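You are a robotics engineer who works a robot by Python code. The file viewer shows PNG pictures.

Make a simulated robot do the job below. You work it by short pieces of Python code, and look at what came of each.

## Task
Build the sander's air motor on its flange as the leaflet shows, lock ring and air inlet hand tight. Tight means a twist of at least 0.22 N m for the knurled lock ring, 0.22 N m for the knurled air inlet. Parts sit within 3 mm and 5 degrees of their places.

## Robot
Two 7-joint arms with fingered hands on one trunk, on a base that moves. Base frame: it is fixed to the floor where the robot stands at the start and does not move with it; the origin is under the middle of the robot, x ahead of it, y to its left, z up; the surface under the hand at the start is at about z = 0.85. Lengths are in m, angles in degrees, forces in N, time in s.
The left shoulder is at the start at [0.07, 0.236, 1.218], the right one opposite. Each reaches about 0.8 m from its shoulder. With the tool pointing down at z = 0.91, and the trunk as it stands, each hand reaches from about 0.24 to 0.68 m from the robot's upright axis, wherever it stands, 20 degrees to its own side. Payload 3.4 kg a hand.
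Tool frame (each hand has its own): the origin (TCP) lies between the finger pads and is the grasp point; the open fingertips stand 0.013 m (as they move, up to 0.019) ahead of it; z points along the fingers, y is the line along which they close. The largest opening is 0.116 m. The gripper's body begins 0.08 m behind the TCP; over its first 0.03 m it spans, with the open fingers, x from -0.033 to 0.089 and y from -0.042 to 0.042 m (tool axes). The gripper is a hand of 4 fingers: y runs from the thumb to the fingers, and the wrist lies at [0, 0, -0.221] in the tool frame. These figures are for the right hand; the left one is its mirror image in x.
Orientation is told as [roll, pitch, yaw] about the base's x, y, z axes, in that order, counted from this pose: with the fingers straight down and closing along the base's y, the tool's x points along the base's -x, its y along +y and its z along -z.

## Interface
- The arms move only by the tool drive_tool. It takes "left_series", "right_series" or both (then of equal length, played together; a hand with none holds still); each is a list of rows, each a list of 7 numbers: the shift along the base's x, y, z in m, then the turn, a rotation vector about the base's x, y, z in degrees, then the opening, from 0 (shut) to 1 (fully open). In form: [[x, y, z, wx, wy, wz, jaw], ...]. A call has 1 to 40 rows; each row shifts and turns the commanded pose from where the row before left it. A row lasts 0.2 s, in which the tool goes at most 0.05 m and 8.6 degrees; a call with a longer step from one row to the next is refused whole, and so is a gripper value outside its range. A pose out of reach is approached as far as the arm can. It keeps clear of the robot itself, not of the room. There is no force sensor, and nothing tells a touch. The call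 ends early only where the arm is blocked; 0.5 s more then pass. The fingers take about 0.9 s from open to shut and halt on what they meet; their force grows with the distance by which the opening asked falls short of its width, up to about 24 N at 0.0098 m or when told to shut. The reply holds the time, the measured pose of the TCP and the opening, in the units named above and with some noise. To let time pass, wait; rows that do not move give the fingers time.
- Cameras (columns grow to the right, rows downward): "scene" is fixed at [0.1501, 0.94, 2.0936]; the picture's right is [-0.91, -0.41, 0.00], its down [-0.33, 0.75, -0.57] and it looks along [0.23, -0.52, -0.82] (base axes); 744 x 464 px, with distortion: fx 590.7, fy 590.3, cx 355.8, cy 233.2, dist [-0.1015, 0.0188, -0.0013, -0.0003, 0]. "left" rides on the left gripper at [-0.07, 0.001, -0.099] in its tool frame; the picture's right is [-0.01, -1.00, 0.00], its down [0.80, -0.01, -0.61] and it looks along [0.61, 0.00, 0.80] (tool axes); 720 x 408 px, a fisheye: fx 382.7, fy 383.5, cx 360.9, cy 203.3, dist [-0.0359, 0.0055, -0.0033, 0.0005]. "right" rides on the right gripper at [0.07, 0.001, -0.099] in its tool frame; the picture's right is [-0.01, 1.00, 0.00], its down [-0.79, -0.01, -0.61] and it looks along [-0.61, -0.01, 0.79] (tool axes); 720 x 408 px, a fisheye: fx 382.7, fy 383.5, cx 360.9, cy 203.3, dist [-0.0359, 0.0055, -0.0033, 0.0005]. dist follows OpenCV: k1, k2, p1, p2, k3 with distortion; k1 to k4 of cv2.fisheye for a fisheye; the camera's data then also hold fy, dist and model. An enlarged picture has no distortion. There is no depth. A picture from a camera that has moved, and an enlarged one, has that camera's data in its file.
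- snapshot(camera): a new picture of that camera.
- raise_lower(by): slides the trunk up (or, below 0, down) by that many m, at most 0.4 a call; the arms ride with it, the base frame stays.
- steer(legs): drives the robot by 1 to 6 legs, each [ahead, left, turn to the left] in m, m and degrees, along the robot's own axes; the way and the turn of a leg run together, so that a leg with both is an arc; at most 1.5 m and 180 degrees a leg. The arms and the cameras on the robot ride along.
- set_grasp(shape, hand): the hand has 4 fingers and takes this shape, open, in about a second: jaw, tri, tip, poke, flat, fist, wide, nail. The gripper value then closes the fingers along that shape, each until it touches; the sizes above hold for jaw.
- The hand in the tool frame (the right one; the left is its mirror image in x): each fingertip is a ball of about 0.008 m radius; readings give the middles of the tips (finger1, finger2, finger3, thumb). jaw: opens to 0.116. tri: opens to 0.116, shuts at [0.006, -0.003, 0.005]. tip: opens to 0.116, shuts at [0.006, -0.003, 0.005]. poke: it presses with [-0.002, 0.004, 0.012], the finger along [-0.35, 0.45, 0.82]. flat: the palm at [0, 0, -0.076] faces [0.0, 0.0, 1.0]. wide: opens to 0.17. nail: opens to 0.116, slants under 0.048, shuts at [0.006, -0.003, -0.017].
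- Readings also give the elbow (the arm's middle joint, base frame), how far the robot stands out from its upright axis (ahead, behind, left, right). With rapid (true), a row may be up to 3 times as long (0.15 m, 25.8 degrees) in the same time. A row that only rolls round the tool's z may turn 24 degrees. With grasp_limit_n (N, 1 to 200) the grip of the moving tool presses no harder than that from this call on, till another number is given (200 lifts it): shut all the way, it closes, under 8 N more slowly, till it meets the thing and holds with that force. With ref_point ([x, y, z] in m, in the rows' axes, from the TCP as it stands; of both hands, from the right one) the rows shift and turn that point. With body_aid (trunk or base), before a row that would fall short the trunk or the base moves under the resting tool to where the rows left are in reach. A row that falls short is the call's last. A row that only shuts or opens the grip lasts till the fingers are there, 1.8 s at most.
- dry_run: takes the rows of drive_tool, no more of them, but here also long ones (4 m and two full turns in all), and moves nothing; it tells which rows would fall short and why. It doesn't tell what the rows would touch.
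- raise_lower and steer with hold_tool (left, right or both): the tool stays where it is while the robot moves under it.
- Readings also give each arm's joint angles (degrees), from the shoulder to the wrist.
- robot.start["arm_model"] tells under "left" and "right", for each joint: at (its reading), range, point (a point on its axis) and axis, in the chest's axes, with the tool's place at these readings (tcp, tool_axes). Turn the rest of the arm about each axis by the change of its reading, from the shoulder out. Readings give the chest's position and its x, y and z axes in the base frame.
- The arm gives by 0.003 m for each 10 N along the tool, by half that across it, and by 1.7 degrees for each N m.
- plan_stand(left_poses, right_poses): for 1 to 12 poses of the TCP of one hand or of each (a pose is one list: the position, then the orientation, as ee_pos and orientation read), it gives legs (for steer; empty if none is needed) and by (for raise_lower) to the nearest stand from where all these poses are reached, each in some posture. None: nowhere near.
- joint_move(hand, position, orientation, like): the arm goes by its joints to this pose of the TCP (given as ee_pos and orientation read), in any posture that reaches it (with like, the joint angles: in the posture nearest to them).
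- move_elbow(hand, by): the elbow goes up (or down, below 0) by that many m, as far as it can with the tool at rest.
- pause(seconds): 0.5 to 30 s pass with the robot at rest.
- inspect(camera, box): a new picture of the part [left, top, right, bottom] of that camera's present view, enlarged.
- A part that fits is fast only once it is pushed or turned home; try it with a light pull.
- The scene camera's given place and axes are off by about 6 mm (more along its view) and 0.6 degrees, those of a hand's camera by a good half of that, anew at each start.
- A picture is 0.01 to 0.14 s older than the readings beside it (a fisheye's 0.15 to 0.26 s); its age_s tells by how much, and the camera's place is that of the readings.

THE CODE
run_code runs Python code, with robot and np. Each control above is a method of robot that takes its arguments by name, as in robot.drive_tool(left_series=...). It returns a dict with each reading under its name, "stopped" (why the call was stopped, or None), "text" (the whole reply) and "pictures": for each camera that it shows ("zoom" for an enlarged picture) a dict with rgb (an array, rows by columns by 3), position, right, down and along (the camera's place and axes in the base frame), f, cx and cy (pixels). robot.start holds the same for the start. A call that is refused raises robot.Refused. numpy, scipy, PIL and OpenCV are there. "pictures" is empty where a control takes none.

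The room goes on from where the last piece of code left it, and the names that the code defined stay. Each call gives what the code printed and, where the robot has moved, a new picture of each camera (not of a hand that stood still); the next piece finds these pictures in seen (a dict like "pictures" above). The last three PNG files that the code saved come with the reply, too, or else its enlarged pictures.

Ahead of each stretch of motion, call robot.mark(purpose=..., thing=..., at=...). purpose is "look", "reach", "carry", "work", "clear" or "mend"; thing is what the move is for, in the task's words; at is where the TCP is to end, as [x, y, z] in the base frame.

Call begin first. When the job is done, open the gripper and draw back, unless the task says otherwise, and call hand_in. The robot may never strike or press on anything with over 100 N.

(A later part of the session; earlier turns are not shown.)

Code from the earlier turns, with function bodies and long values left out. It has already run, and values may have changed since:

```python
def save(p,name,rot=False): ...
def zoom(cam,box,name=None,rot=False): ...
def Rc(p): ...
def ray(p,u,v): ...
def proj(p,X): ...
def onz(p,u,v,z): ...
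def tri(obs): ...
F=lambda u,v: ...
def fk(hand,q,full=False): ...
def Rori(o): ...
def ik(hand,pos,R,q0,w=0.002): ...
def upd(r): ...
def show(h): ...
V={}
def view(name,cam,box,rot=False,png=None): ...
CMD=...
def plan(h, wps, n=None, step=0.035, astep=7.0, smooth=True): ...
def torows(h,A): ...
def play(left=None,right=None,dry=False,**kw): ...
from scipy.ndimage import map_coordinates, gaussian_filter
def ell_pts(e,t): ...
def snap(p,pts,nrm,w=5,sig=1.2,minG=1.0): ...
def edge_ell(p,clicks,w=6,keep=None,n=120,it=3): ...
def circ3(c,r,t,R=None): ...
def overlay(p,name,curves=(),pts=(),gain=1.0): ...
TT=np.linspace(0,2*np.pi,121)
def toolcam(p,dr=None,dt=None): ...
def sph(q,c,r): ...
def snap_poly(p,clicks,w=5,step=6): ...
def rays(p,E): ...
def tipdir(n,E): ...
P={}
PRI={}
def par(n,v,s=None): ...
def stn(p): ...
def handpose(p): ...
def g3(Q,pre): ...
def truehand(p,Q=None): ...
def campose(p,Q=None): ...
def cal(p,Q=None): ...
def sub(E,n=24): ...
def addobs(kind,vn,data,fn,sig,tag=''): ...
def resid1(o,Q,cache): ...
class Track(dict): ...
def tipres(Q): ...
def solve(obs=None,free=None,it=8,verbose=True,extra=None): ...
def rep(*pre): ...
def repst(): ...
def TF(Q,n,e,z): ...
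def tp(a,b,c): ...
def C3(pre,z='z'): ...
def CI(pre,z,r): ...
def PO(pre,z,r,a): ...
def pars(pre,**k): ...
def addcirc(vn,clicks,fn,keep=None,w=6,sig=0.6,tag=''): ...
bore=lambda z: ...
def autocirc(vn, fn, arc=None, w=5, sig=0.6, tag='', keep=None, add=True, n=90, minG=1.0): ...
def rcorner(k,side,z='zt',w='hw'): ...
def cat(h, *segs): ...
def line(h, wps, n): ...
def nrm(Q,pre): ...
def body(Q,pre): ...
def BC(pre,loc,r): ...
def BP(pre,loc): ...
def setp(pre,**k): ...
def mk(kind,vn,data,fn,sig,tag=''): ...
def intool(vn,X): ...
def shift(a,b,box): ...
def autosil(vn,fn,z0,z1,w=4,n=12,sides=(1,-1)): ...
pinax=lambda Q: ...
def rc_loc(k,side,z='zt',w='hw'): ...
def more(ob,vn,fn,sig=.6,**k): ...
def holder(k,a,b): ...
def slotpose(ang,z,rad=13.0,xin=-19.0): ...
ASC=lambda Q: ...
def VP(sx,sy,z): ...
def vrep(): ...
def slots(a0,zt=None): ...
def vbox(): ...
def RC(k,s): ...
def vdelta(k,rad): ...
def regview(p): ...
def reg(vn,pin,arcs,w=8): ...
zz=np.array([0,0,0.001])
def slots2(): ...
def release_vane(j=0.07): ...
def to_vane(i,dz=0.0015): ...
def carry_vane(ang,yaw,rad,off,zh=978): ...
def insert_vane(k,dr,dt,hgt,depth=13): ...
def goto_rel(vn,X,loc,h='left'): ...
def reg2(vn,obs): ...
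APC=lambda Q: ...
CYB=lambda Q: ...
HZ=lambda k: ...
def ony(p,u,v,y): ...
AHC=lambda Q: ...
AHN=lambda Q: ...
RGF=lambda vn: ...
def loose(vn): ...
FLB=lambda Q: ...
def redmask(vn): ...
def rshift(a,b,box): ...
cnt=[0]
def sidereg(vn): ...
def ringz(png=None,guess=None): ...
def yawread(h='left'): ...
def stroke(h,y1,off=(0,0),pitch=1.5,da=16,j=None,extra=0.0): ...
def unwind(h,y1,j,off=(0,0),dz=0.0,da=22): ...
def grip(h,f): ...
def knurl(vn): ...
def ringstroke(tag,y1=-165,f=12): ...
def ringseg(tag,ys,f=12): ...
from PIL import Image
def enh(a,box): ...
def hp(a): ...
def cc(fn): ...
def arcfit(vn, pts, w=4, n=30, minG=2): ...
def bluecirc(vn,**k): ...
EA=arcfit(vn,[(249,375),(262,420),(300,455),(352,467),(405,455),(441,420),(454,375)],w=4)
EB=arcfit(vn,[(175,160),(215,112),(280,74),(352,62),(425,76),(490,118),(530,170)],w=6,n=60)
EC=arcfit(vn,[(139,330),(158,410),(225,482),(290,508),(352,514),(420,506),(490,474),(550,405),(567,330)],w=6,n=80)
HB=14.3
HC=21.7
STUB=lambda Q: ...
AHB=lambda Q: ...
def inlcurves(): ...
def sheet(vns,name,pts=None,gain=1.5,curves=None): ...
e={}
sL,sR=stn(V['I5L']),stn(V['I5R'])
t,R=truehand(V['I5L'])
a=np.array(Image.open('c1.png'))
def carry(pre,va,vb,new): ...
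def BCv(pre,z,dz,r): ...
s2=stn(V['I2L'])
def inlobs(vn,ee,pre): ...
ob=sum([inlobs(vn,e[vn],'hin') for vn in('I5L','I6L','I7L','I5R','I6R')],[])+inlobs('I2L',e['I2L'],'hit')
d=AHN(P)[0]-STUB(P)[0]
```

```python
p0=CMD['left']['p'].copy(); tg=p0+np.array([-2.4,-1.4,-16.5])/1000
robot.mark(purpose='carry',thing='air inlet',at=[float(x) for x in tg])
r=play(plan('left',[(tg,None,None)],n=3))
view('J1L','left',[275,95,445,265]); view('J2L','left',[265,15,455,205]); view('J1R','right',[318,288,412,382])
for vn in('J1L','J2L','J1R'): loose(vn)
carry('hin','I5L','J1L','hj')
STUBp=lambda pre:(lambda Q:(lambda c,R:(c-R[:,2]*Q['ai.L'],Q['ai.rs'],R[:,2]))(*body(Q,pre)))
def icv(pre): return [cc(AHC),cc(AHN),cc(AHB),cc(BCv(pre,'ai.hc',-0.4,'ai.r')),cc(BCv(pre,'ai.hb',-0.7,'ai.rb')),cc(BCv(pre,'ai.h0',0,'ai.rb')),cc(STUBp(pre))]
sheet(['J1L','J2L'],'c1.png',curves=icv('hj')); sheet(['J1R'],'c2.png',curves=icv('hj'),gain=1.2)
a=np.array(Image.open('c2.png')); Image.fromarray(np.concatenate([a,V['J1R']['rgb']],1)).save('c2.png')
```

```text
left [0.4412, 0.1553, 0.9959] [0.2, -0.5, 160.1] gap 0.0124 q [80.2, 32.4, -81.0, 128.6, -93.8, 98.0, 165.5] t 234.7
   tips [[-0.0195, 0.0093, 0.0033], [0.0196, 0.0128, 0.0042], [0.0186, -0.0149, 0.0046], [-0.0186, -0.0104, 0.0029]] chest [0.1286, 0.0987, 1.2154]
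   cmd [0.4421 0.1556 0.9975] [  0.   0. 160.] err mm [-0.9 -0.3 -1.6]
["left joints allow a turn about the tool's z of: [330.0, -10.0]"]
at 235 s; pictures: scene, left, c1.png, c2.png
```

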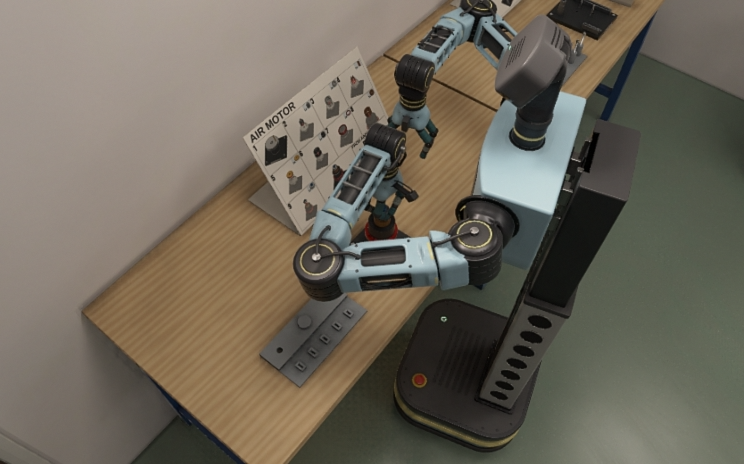

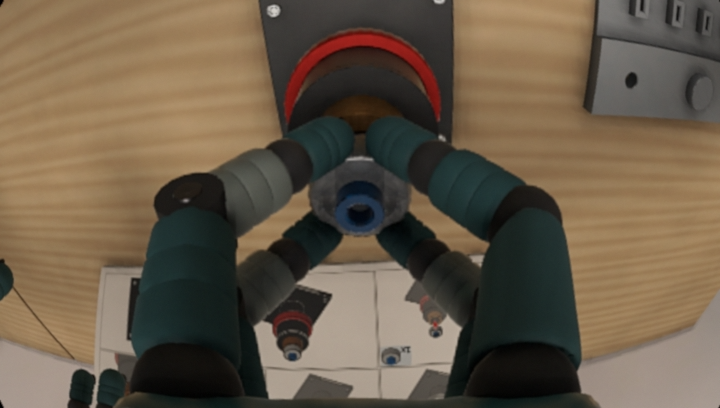

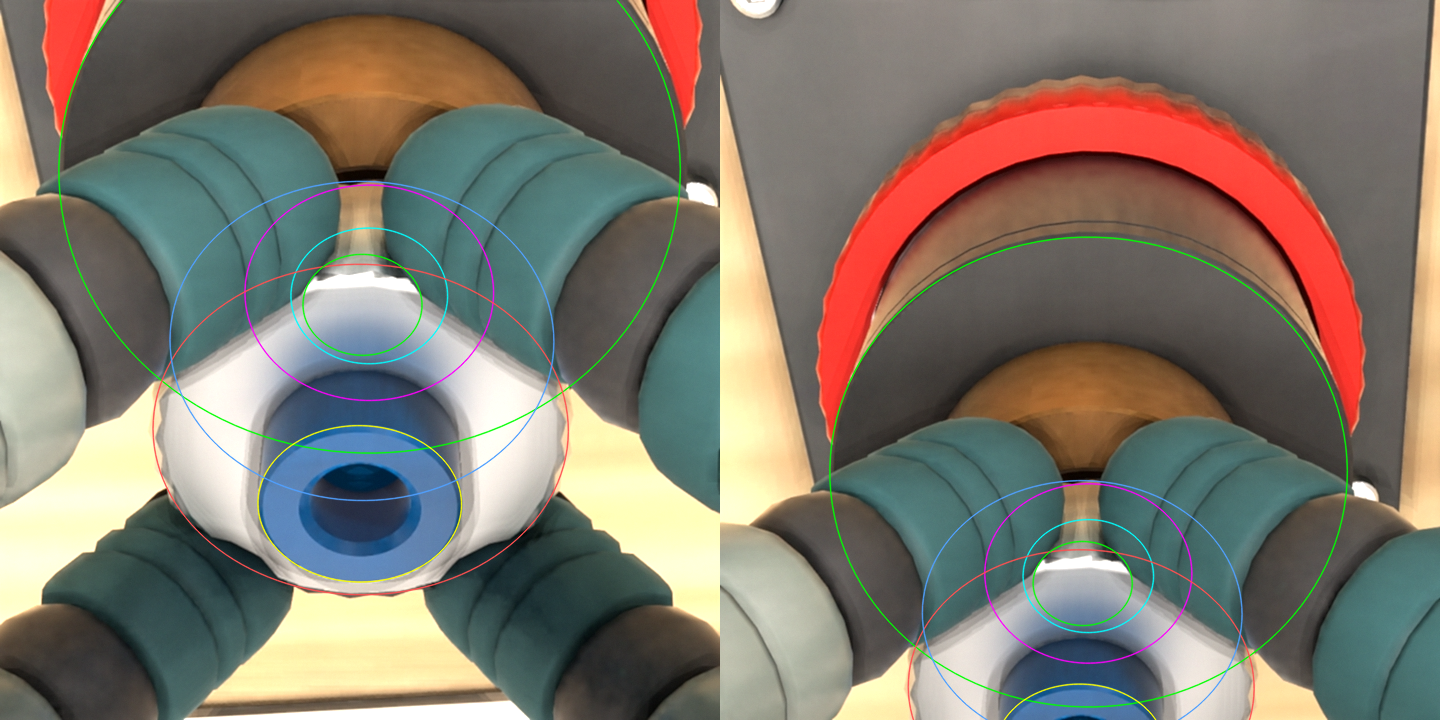

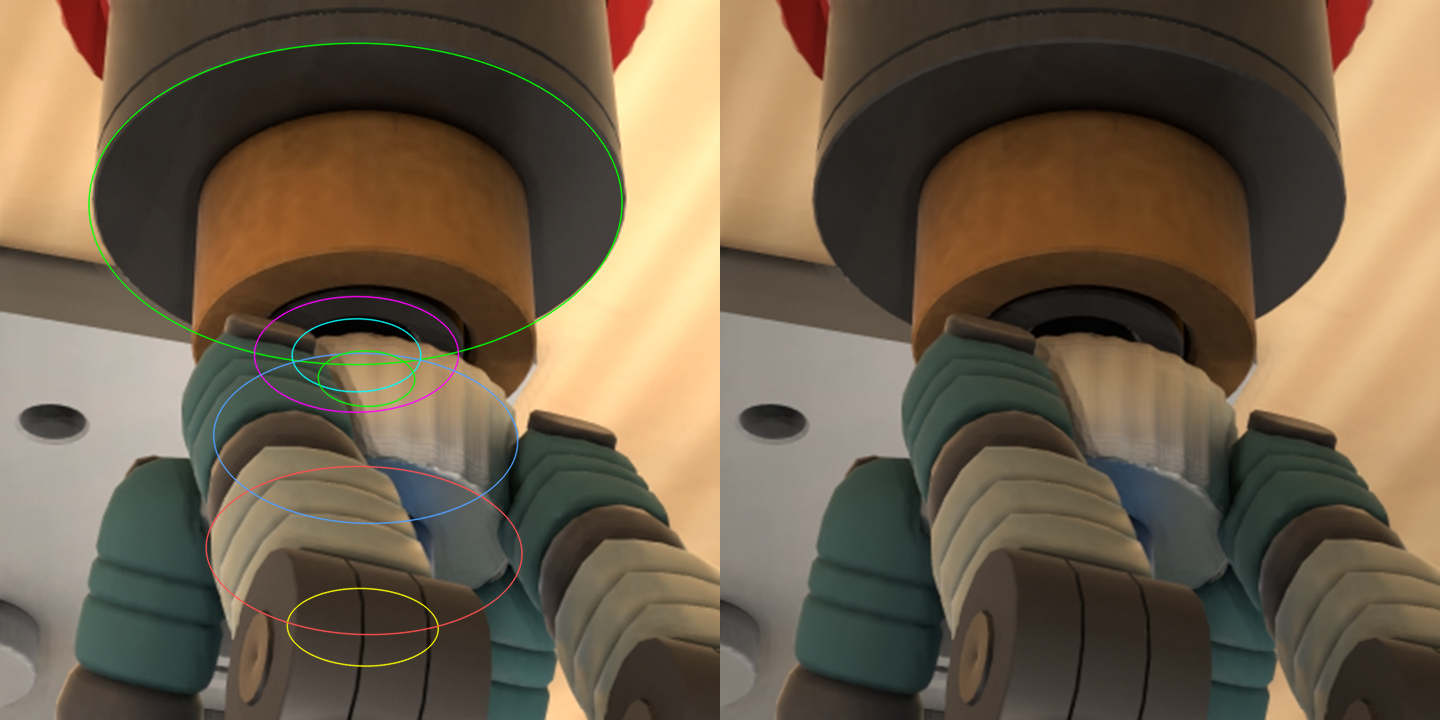

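```python
def resnap(vn,ee,w=3):
    out={}
    for k,E in ee.items():
        if k in('nk','h','bore'): continue
        E=np.array(E); 
        if k=='ch': E=E[np.argsort(np.arctan2(E[:,1]-480,E[:,0]-358)%(2*np.pi) )]; out[k]=E; continue
        idx=np.linspace(0,len(E)-1,min(6,len(E))).astype(int); out[k]=arcfit(vn,E[idx],w=w if k in('col','base') else 6,n=len(E))
    return out
e['J1L']=resnap('J1L',e['I5L'])
e['J2L']={'h':autocirc('J2L',AHC,arc=(70,250),w=6,add=False,minG=3)}
e['J1R']={'h':np.r_[arcfit('J1R',[(95,185),(100,240),(135,290),(185,325)],n=16),arcfit('J1R',[(540,315),(590,280),(618,235),(626,190)],n=16),arcfit('J1R',[(140,112),(230,60),(360,39),(490,60),(580,112)],n=24,w=4)],
  'bn':arcfit('J1R',[(325,338),(365,335),(410,337),(460,355),(495,382),(515,410)],w=5,n=40),
  'tn':arcfit('J1R',[(372,458),(405,459),(440,467),(478,486)],w=4,n=20)}
sL,sR=stn(V['J1L']),stn(V['J1R'])
setp('hj',z=P['hj.z']-1); PRI['hj.nx']=(P['hj.nx'],0.1); PRI['hj.ny']=(P['hj.ny'],0.1)
ob=sum([inlobs(vn,e[vn],'hj') for vn in('J1L','J2L','J1R')],[])
solve(ob,free=['hj.x','hj.y','hj.z','hj.n',sL,sR]); rep('hj.',sL,sR)
d=AHN(P)[0]-STUBp('hj')(P)[0]
print('stub to bore',d,'in tool',intool('J1L',C3('hj')(P)),'n',body(P,'hj')[1][:,2]); t,R=truehand(V['J1L']); print(t*1000-CMD['left']['p']*1000)
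sheet(['J2L','J1R'],'c1.png',e,curves=icv('hj'),gain=1.3)
```

```text
rms/sig 0.90 bad: ['J1L:br:4.2']
hj.x=443.60(0.06)  hj.y=156.65(0.06)  hj.z=980.82(0.07)  hj.nx=1.29(0.09)  hj.ny=-0.69(0.09)  hj.a=0.00(0.00)
l@0.3760,0.1796,1.0960.tx=0.70(0.05)  l@0.3760,0.1796,1.0960.rx=0.01(0.05)  l@0.3760,0.1796,1.0960.ty=-0.71(0.05)  l@0.3760,0.1796,1.0960.ry=0.03(0.05)  l@0.3760,0.1796,1.0960.tz=-1.13(0.11)  l@0.3760,0.1796,1.0960.rz=0.00(0.15)
r@0.4518,-0.0977,1.1333.tx=0.58(0.48)  r@0.4518,-0.0977,1.1333.rx=0.05(0.05)  r@0.4518,-0.0977,1.1333.ty=-1.60(0.25)  r@0.4518,-0.0977,1.1333.ry=0.01(0.04)  r@0.4518,-0.0977,1.1333.tz=1.25(0.27)  r@0.4518,-0.0977,1.1333.rz=-0.01(0.15)
stub to bore [ 0.1903  1.0498 -1.755 ] in tool [ 1.0348 -0.9847 14.7   ] n [ 0.0225 -0.0121  0.9997]
[ 0.2755  0.4732 -1.9747]
at 235 s; pictures: c1.png
```

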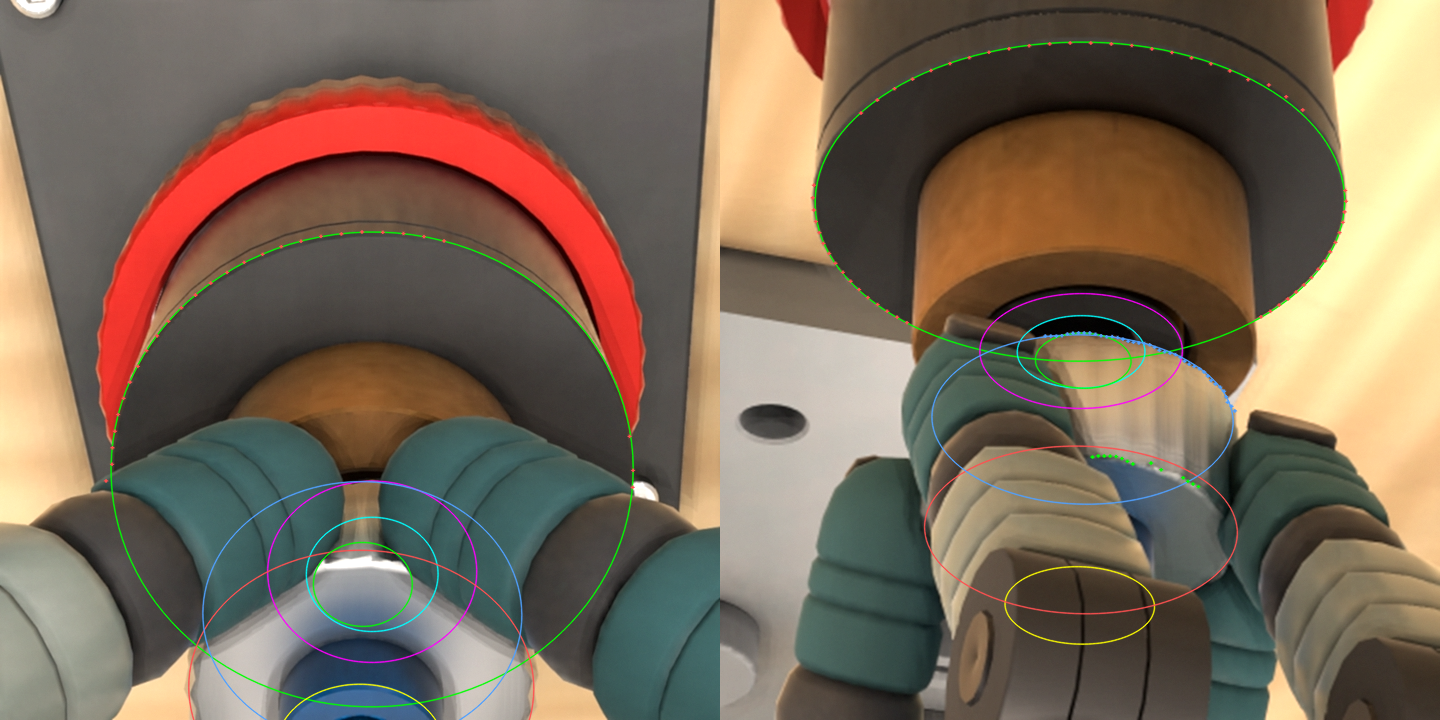

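```python
p0=CMD['left']['p'].copy(); d=np.array([0.2,1.1,0])/1000; tg=p0+d-5.5*zz
robot.mark(purpose='carry',thing='air inlet',at=[float(x) for x in tg])
r=play(cat('left',([(p0+d-0.3*zz,None,None)],dict(n=1)),([(tg,None,None)],dict(n=3))))
def inletfit(tag,prev,png=True,tilt=1.0):
    # prev: (prefix, left view) of the last fit
    a,b,c=tag+'a',tag+'b',tag+'c'
    view(a,'left',[275,95,445,265]); view(b,'left',[265,15,455,205]); view(c,'right',[318,288,412,382])
    for vn in(a,b,c): loose(vn)
    return a,b,c
a,b,c=inletfit('K1',None)
carry('hj','J1L',a,'hk')
sheet([a,b],'c1.png',curves=icv('hk')); sheet([c],'c2.png',curves=icv('hk'),gain=1.2)
im=np.array(Image.open('c2.png')); Image.fromarray(np.concatenate([im,V[c]['rgb']],1)).save('c2.png')
```

```text
left [0.4416, 0.1569, 0.9902] [0.2, -0.5, 160.1] gap 0.0121 q [79.7, 33.0, -81.6, 128.9, -94.7, 97.4, 165.2] t 235.8
   tips [[-0.0195, 0.0093, 0.0033], [0.0196, 0.0128, 0.0042], [0.0185, -0.0137, 0.0031], [-0.0186, -0.0104, 0.0029]] chest [0.1287, 0.0984, 1.2154]
   cmd [0.4423 0.1567 0.992 ] [  0.   0. 160.] err mm [-0.7  0.2 -1.8]
["left joints allow a turn about the tool's z of: [330.0, -10.0]"]
at 236 s; pictures: scene, left, c1.png, c2.png
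```

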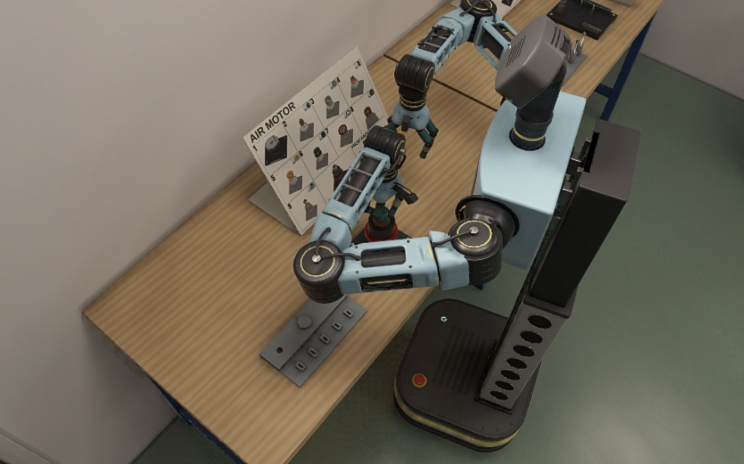

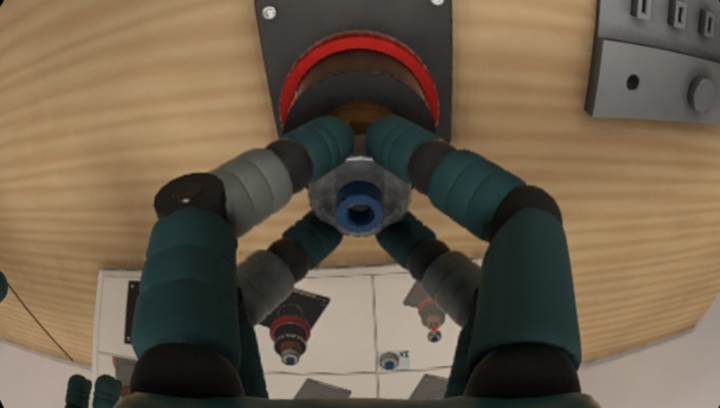

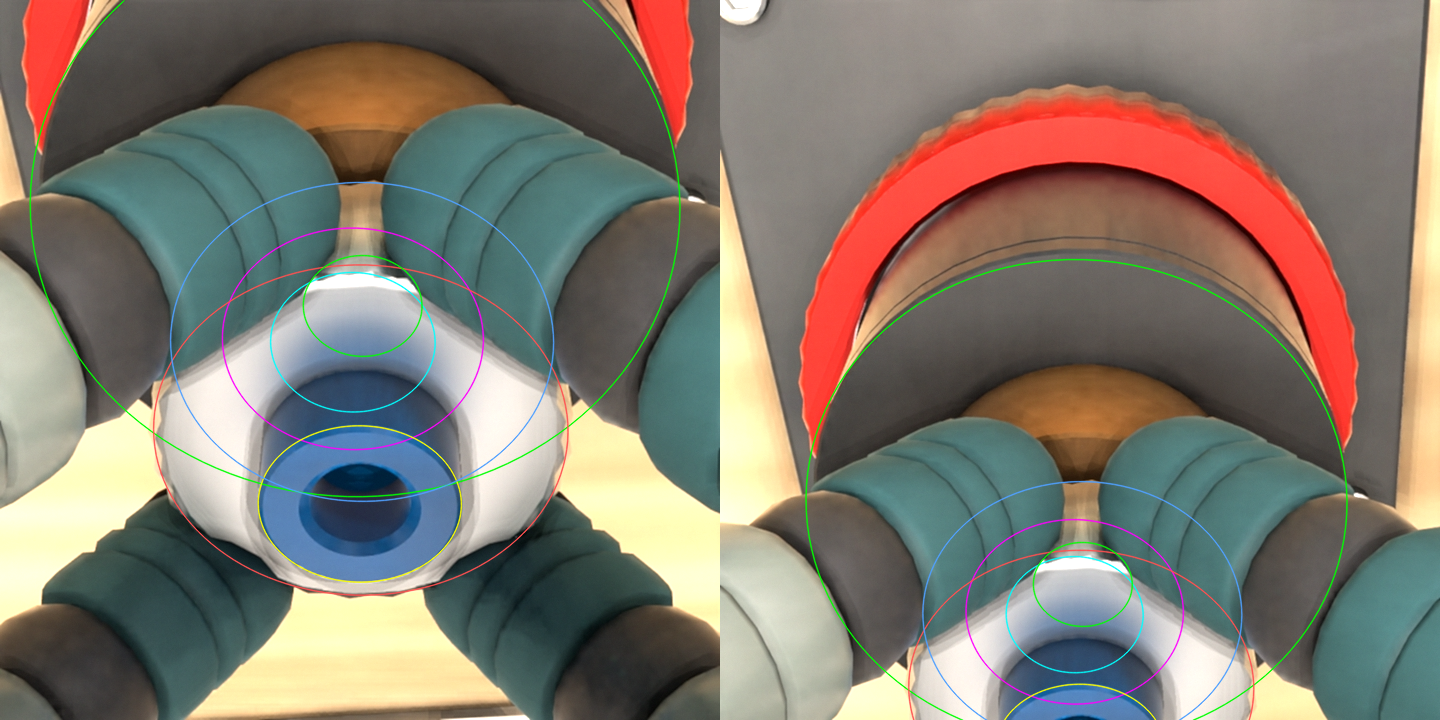

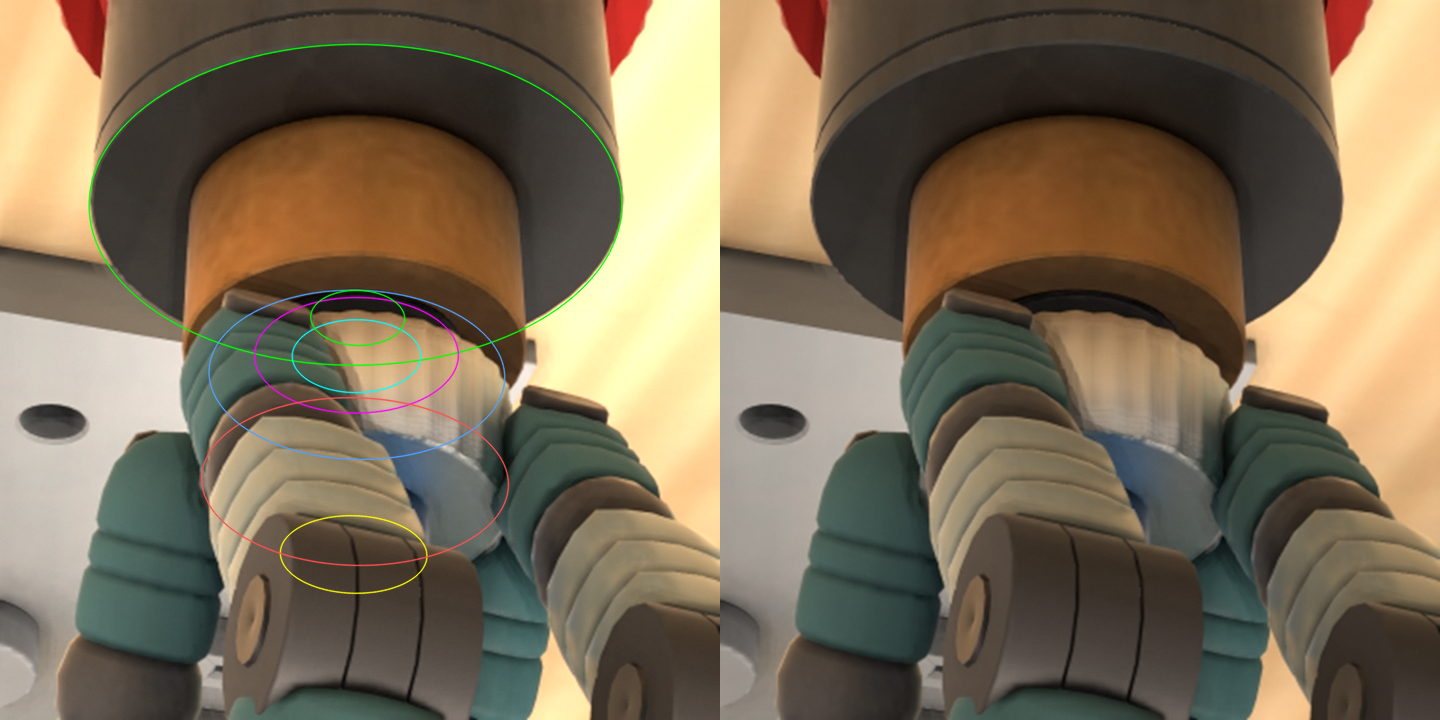

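```python
def fitK(tag,pre,bnpts,tnpts=None,show=True,tilt=0.5,harc=None):
    a,b,c=tag+'a',tag+'b',tag+'c'
    e[a]=resnap(a,e['I5L'])
    y=CMD['left']['o'][2]
    e[b]={'h':autocirc(b,AHC,arc=(y-85,y+85),w=12,add=False,minG=3)}
    e[c]={'h':np.r_[arcfit(c,[(92,185),(97,240),(132,290),(172,318)],n=16,w=6),arcfit(c,[(540,315),(587,280),(615,235),(623,190)],n=16,w=6),arcfit(c,[(138,112),(228,61),(357,40),(487,61),(577,112)],n=24,w=5)],
          'bn':arcfit(c,bnpts,w=5,n=40)}
    if tnpts: e[c]['tn']=arcfit(c,tnpts,w=4,n=20)
    sL,sR=stn(V[a]),stn(V[c])
    PRI[pre+'.nx']=(P[pre+'.nx'],tilt); PRI[pre+'.ny']=(P[pre+'.ny'],tilt)
    ob=sum([inlobs(vn,e[vn],pre) for vn in(a,b,c)],[])
    solve(ob,free=[pre+'.x',pre+'.y',pre+'.z',pre+'.n',sL,sR]); rep(pre+'.')
    print('body bottom - neck top',C3(pre)(P)-AHN(P)[0],'in tool',intool(a,C3(pre)(P))); t,R=truehand(V[a]); print('true-cmd',t*1000-CMD['left']['p']*1000)
    if show: sheet([b,c],'c1.png',e,curves=icv(pre),gain=1.3)
setp('hk',z=976.5)
fitK('K1','hk',[(325,314),(365,311),(410,313),(455,331),(490,358),(510,388)],[(368,431),(400,432),(435,441),(472,460)])
```

```text
rms/sig 1.36 bad: ['K1a:br:4.4', 'K1b:h:3.5']
hk.x=443.60(0.07)  hk.y=158.25(0.07)  hk.z=976.62(0.08)  hk.nx=1.11(0.16)  hk.ny=-0.45(0.17)  hk.a=0.00(0.00)
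body bottom - neck top [-0.0262  0.4728  4.6515] in tool [ 1.0109 -0.9612 14.583 ]
true-cmd [ 0.1202  1.0216 -0.783 ]
at 236 s; pictures: c1.png
```

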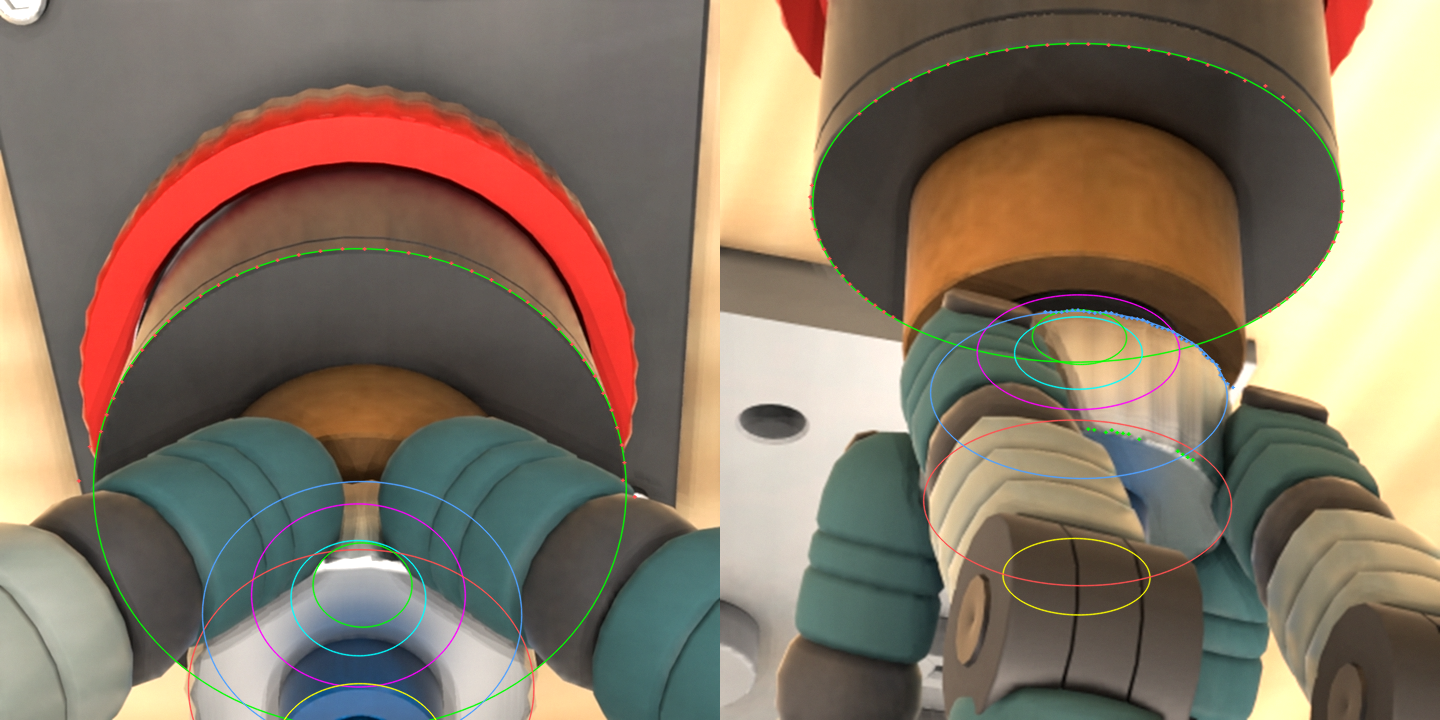

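```python
OFF=(0.9,-0.9)
A=stroke('left',-160,OFF,pitch=1.5,da=20); print(len(A)); r=play(A,dry=True)
if 'every row' in r['text']:
    robot.mark(purpose='work',thing='air inlet',at=[float(x) for x in CMD['left']['p']-1.3*zz])
    A=stroke('left',-20,OFF,pitch=1.5,da=18); r=play(A); yawread()
    a,b,c=inletfit('K2',None); carry('hk','K1a',a,'hk2')
    sheet([a,b],'c1.png',curves=icv('hk2')); sheet([c],'c2.png',curves=icv('hk2'),gain=1.2)
    im=np.array(Image.open('c2.png')); Image.fromarray(np.concatenate([im,V[c]['rgb']],1)).save('c2.png')
```

```text
17
every row is in reach
left [0.444, 0.158, 0.9895] [0.0, -0.1, -19.7] gap 0.0121 q [82.5, 33.7, -85.5, 129.0, -94.9, 94.1, -14.8] t 238.5
   tips [[-0.019, 0.0083, 0.004], [0.019, 0.012, 0.0029], [0.019, -0.0146, 0.0037], [-0.0186, -0.0104, 0.0029]] chest [0.13, 0.0996, 1.2218]
   cmd [0.4446 0.1578 0.9913] [  0.   0. -20.] err mm [-0.6  0.2 -1.8]
["left joints allow a turn about the tool's z of: [150.0, -190.0]"]
orientation - command (deg) [-0.02  0.18  0.28]
at 239 s; pictures: scene, left, c1.png, c2.png
```

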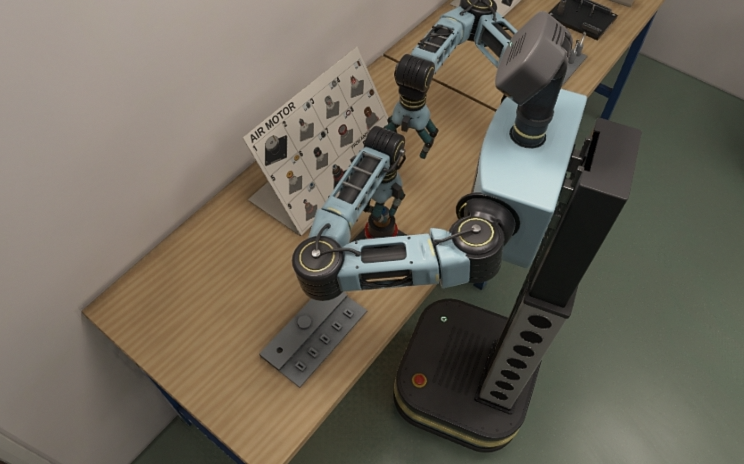

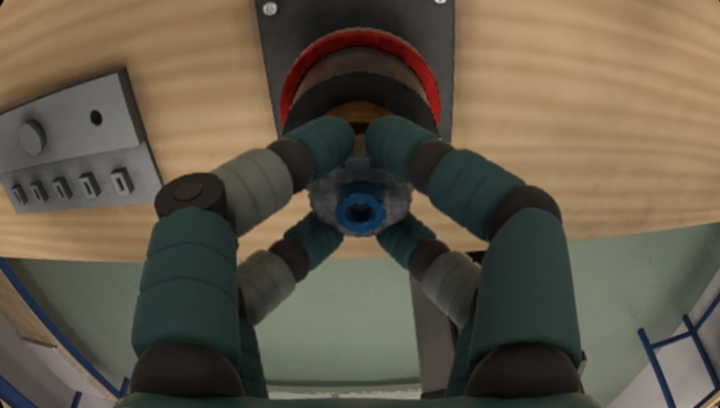

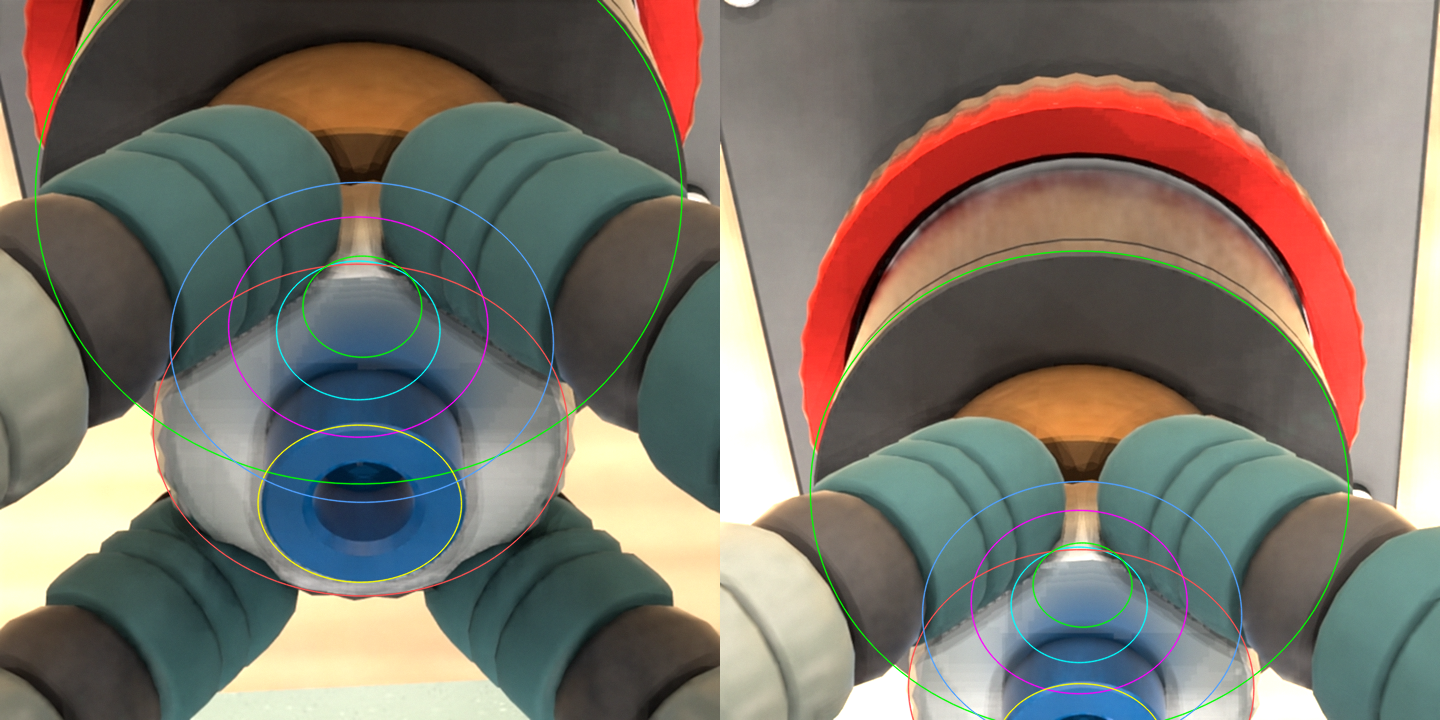

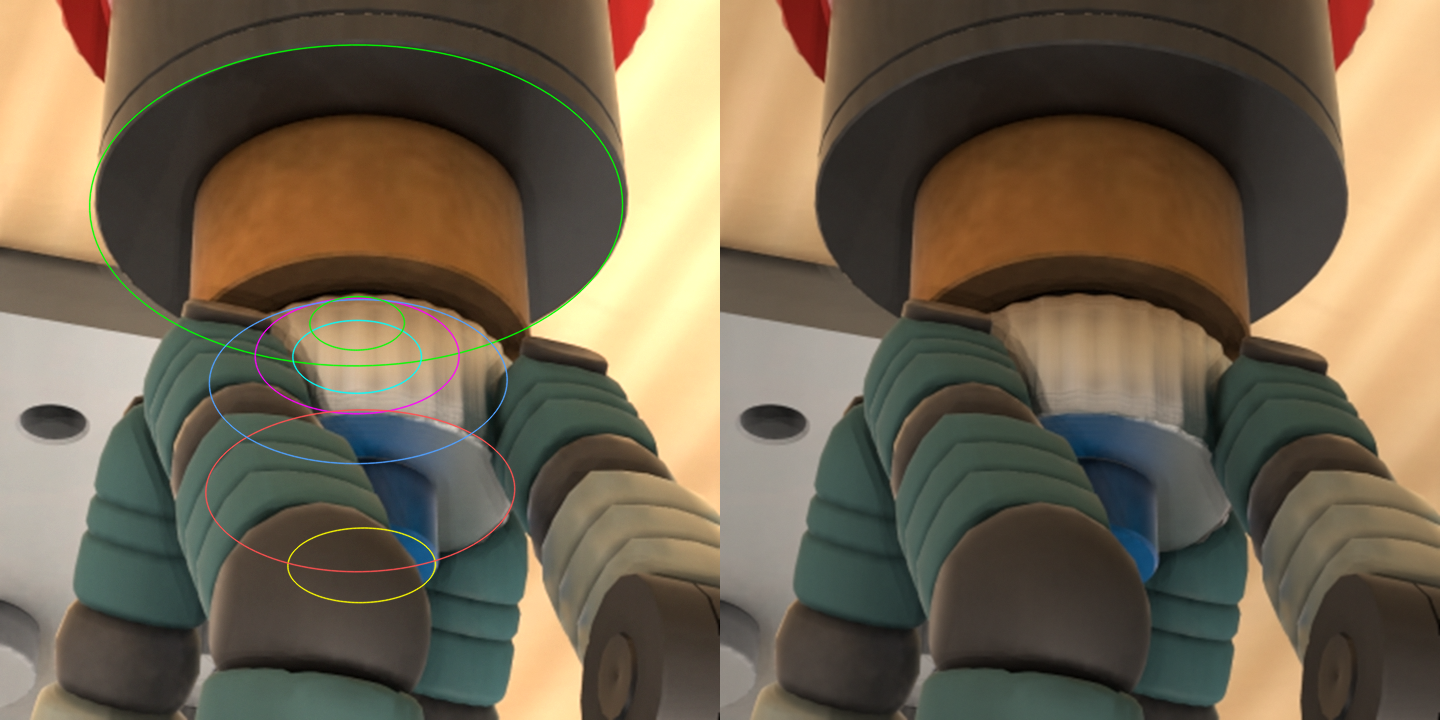

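```python
def fitS(tag,pre,show=True,tilt=0.7):
    # automatic: left view (collar, body, housing) and right view (housing, body's lower edge)
    a,b,c=tag+'a',tag+'b',tag+'c'; y=CMD['left']['o'][2]; sL,sR=stn(V[a]),stn(V[c])
    PRI[pre+'.nx']=(0,tilt); PRI[pre+'.ny']=(0,tilt)
    for it,w in enumerate((10,4)):
        A=lambda vn,fn,arc,w=w,g=3: autocirc(vn,fn,arc=arc,w=w,add=False,minG=g)
        e[a]={'col':A(a,BCv(pre,'ai.hc',-0.4,'ai.r'),(y+100,y+260),min(w,6)),'bf':A(a,BCv(pre,'ai.hb',-0.7,'ai.rb'),(y+162,y+198),6),
              'bl':A(a,BCv(pre,'ai.hb',-0.7,'ai.rb'),(y+82,y+112),7),'br':A(a,BCv(pre,'ai.hb',-0.7,'ai.rb'),(y-112,y-82),7),'base':A(a,BCv(pre,'ai.hb',0,'ai.r'),(y-50,y+50),4)}
        e[b]={'h':A(b,AHC,(y-65,y+65))}
        e[c]={'h':A(c,AHC,(170,370))}
        if it: e[c]['bn']=A(c,BCv(pre,'ai.h0',0,'ai.rb'),(250,290),7,6)
        ob=sum([inlobs(vn,e[vn],pre) for vn in(a,b,c)],[])
        solve(ob,free=[pre+'.x',pre+'.y',pre+'.z',pre+'.n',sL,sR],verbose=it>0)
    rep(pre+'.'); t,R=truehand(V[a])
    print('>>> bottom - neck top',(C3(pre)(P)-AHN(P)[0]).round(2),'in tool',intool(a,C3(pre)(P)).round(2),'true-cmd',(t*1000-CMD['left']['p']*1000).round(2))
    if show: sheet([a,c],'c1.png',e,curves=icv(pre),gain=1.3)
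fitS('K2','hk2')
ims=[hp(V[k]['rgb']) for k in('J1R','K1c','K2c')]
def hp2(a):
    r=a.astype(float).mean(2); g=gaussian_filter(r,2)-gaussian_filter(r,14); return np.clip(128+g*45,0,255).astype(np.uint8)
view('H2','right',[318,255,412,349])
Image.fromarray(np.concatenate([hp2(V[k]['rgb'])[0:300] for k in('J1R','K1c','K2c')],0)).save('c2.png')
```

```text
rms/sig 1.41 bad: ['K2a:base:2.5', 'K2b:h:2.2']
hk2.x=443.74(0.20)  hk2.y=157.61(0.12)  hk2.z=979.14(0.47)  hk2.nx=-0.08(0.29)  hk2.ny=-0.21(0.31)  hk2.a=0.00(0.00)
>>> bottom - neck top [ 0.12 -0.17  7.17] in tool [ 1.04 -1.06 14.41] true-cmd [0.52 0.48 2.29]
Traceback (most recent call last):
  File "code137", line 17, in <module>
    fitS('K2','hk2')
    ~~~~^^^^^^^^^^^^
  File "code137", line 16, in fitS
    if show: sheet([a,c],'c1.png',e,curves=icv(pre),gain=1.3)
             ~~~~~^^^^^^^^^^^^^^^^^^^^^^^^^^^^^^^^^^^^^^^^^^^
  File "code128", line 12, in sheet
    overlay(cal(vn),name,inlcurves() if curves is None else curves,[] if pts is None else list(pts.get(vn,{}).values()),gain=gain); ims.append(cv2.resize(np.array(Image.open(name)),(720,720)) )
    ~~~~~~~^^^^^^^^^^^^^^^^^^^^^^^^^^^^^^^^^^^^^^^^^^^^^^^^^^^^^^^^^^^^^^^^^^^^^^^^^^^^^^^^^^^^^^^^^^^^^^^^^^^^^^^^^^^^^^^^^^^^^^^
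  File "code20", line 42, in overlay
    for q in np.atleast_2d(E): cv2.circle(im,(int(round(q[0]*16)),int(round(q[1]*16))),20,cols[(i+4)%6],-1,cv2.LINE_AA,4)
                                                        ~^^^
IndexError: index 0 is out of bounds for axis 0 with size 0
at 239 s; pictures: c1.png
```

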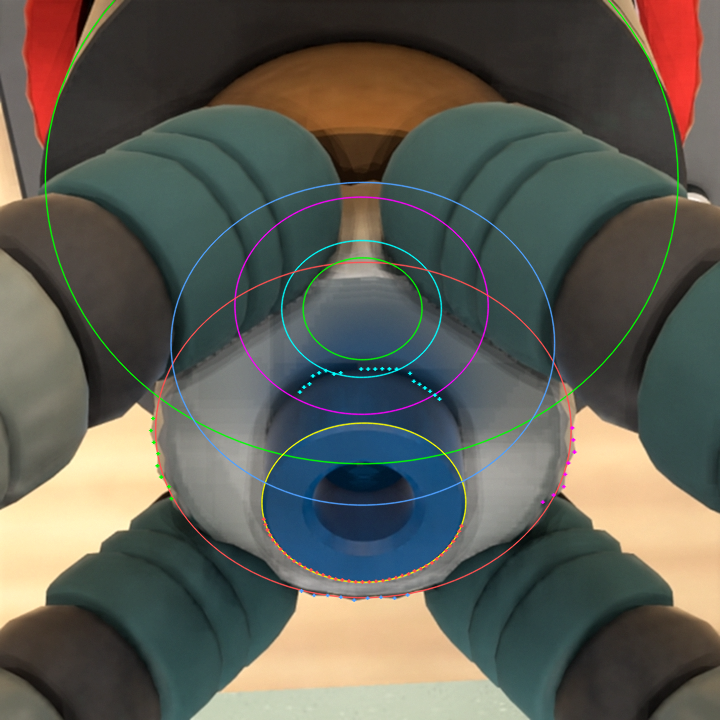

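```python
def inletz(vn=None,png=None):
    if vn is None:
        cnt[0]+=1; vn='iz%d'%cnt[0]; view(vn,'right',[318,288,412,382])
    loose(vn); s=stn(V[vn])
    for w in(10,4):
        E=np.r_[autocirc(vn,AHC,arc=(140,215),w=w,add=False,minG=8),autocirc(vn,AHC,arc=(325,400),w=w,add=False,minG=8)]
        if w==4: E=np.r_[E,autocirc(vn,AHC,arc=(225,315),w=w,add=False,minG=1.5)]
        solve([mk('circ',vn,E,AHC,1.0)],free=[s+'.t'],verbose=False)
    q=cal(vn); a=gaussian_filter(V[vn]['rgb'].astype(float),(1.2,1.2,0)); b=a[...,2]
    x0,y0=proj(q,np.array([AHN(P)[0]/1000]))[0]; pts=[]
    for x in range(int(x0)-60,int(x0)+91,3):
        col=b[int(y0)-105:int(y0)+10,x]; idx=np.where(col>62)[0]
        if len(idx)==0 or idx[0]<12: continue
        i=idx[0]; g=np.gradient(col); j=i-8+np.argmax(g[i-8:i+3]); 
        if a[int(y0)-105+min(i+10,len(col)-1),x,0]<a[int(y0)-105+min(i+10,len(col)-1),x,1]+5: continue
        pts.append((x,int(y0)-105+j))
    pts=np.array(pts,float); c=AHN(P)[0]; t=q['position']*1000; D=rays(q,pts)@Rc(q).T
    o=t[:2]-c[:2]; A_=(D[:,:2]**2).sum(1); B_=2*D[:,:2]@o; C_=o@o-17.06**2; ss=(-B_-np.sqrt(B_**2-4*A_*C_))/(2*A_); z=t[2]+ss*D[:,2]-0.7-c[2]
    print(vn,'gap %.2f (spread %.2f n %d)'%(np.median(z),np.percentile(z,75)-np.percentile(z,25),len(z)))
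    if png: overlay(q,png,[cc(AHC),circ3((c+[0,0,np.median(z)+0.7])/1000,0.01706,TT)],[pts,E],gain=1.3)
    return np.median(z)
inletz('K1c',png='c1.png'); inletz('K2c',png='c3.png')
def hp2(a):
    r=a.astype(float).mean(2); g=gaussian_filter(r,2)-gaussian_filter(r,14); return np.clip(128+g*45,0,255).astype(np.uint8)
Image.fromarray(np.concatenate([hp2(V[k]['rgb'])[0:300] for k in('J1R','K1c','K2c')],0)).save('c2.png')
```

```text
K1c gap 5.07 (spread 0.23 n 42)
K2c gap 3.09 (spread 0.14 n 51)
at 239 s; pictures: c1.png, c3.png, c2.png
```

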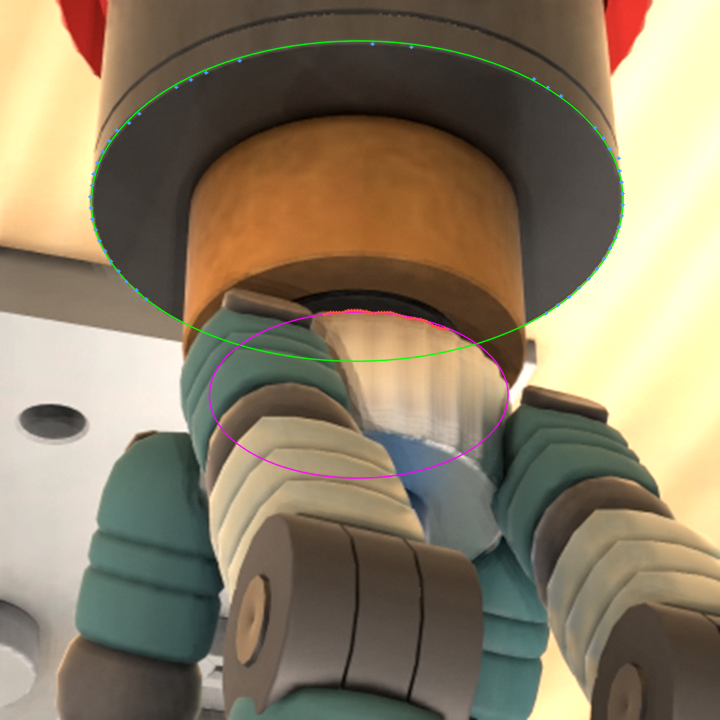

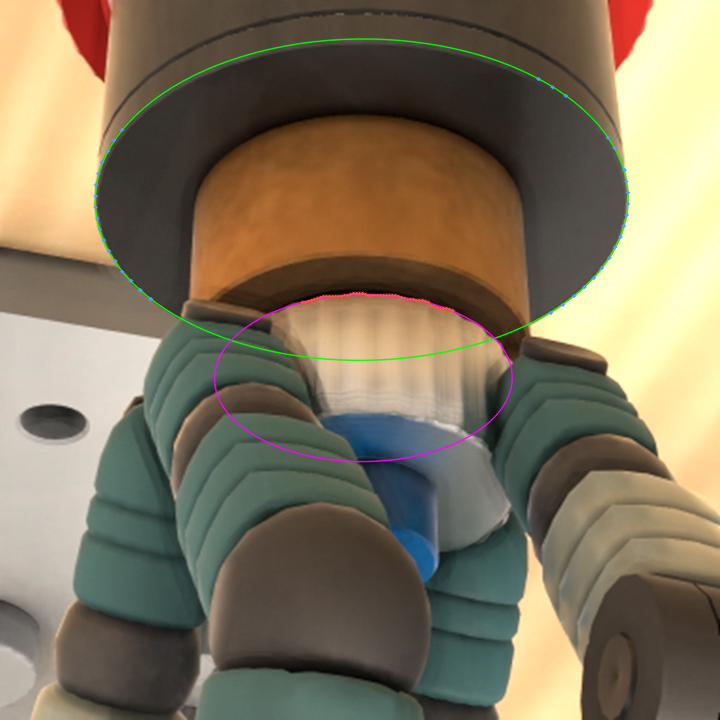

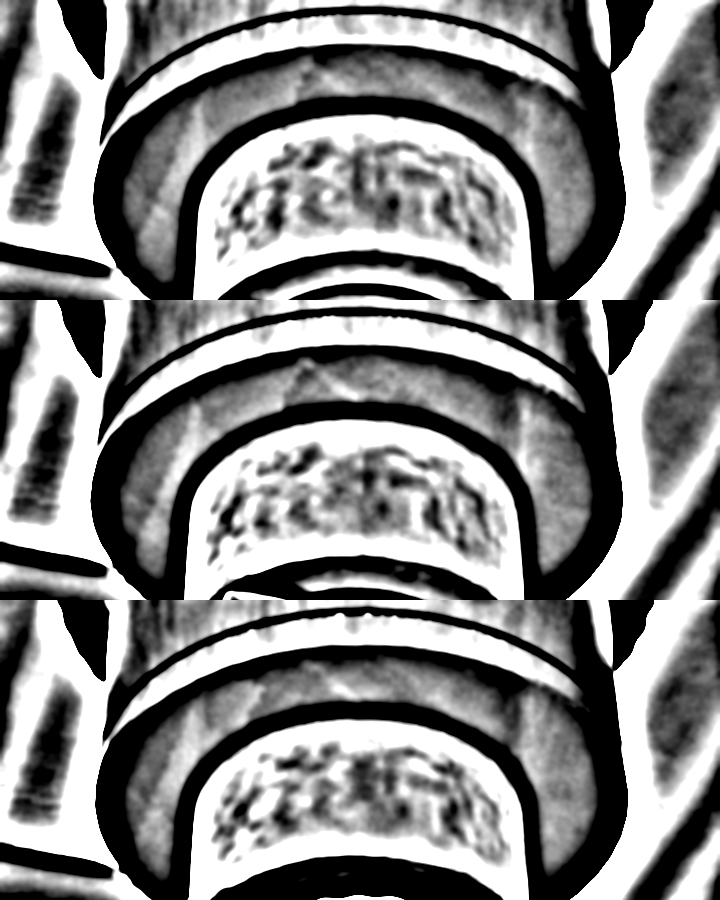

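```python
robot.mark(purpose='work',thing='air inlet',at=[float(x) for x in CMD['left']['p']-0.9*zz])
r=play(stroke('left',-165,OFF,pitch=1.5,da=19,extra=0.3)); yawread(); inletz(png='c1.png'); view('K3a','left',[275,95,445,265],png='c2.png')
```

```text
left [0.4418, 0.1557, 0.9886] [0.1, -0.2, -164.6] gap 0.0121 q [84.7, 33.3, -87.5, 128.8, -93.7, 92.4, -159.3] t 240.9
   tips [[-0.019, 0.0083, 0.004], [0.019, 0.012, 0.0029], [0.019, -0.0146, 0.0037], [-0.0186, -0.0104, 0.0029]] chest [0.1295, 0.0996, 1.2218]
   cmd [0.4428 0.1561 0.9903] [   0.    0. -165.] err mm [-1.  -0.4 -1.7]
["left joints allow a turn about the tool's z of: [10.0, -330.0]"]
orientation - command (deg) [0.13 0.05 0.38]
iz10 gap 2.60 (spread 0.21 n 51)
at 241 s; pictures: scene, left, c1.png, c2.png
```

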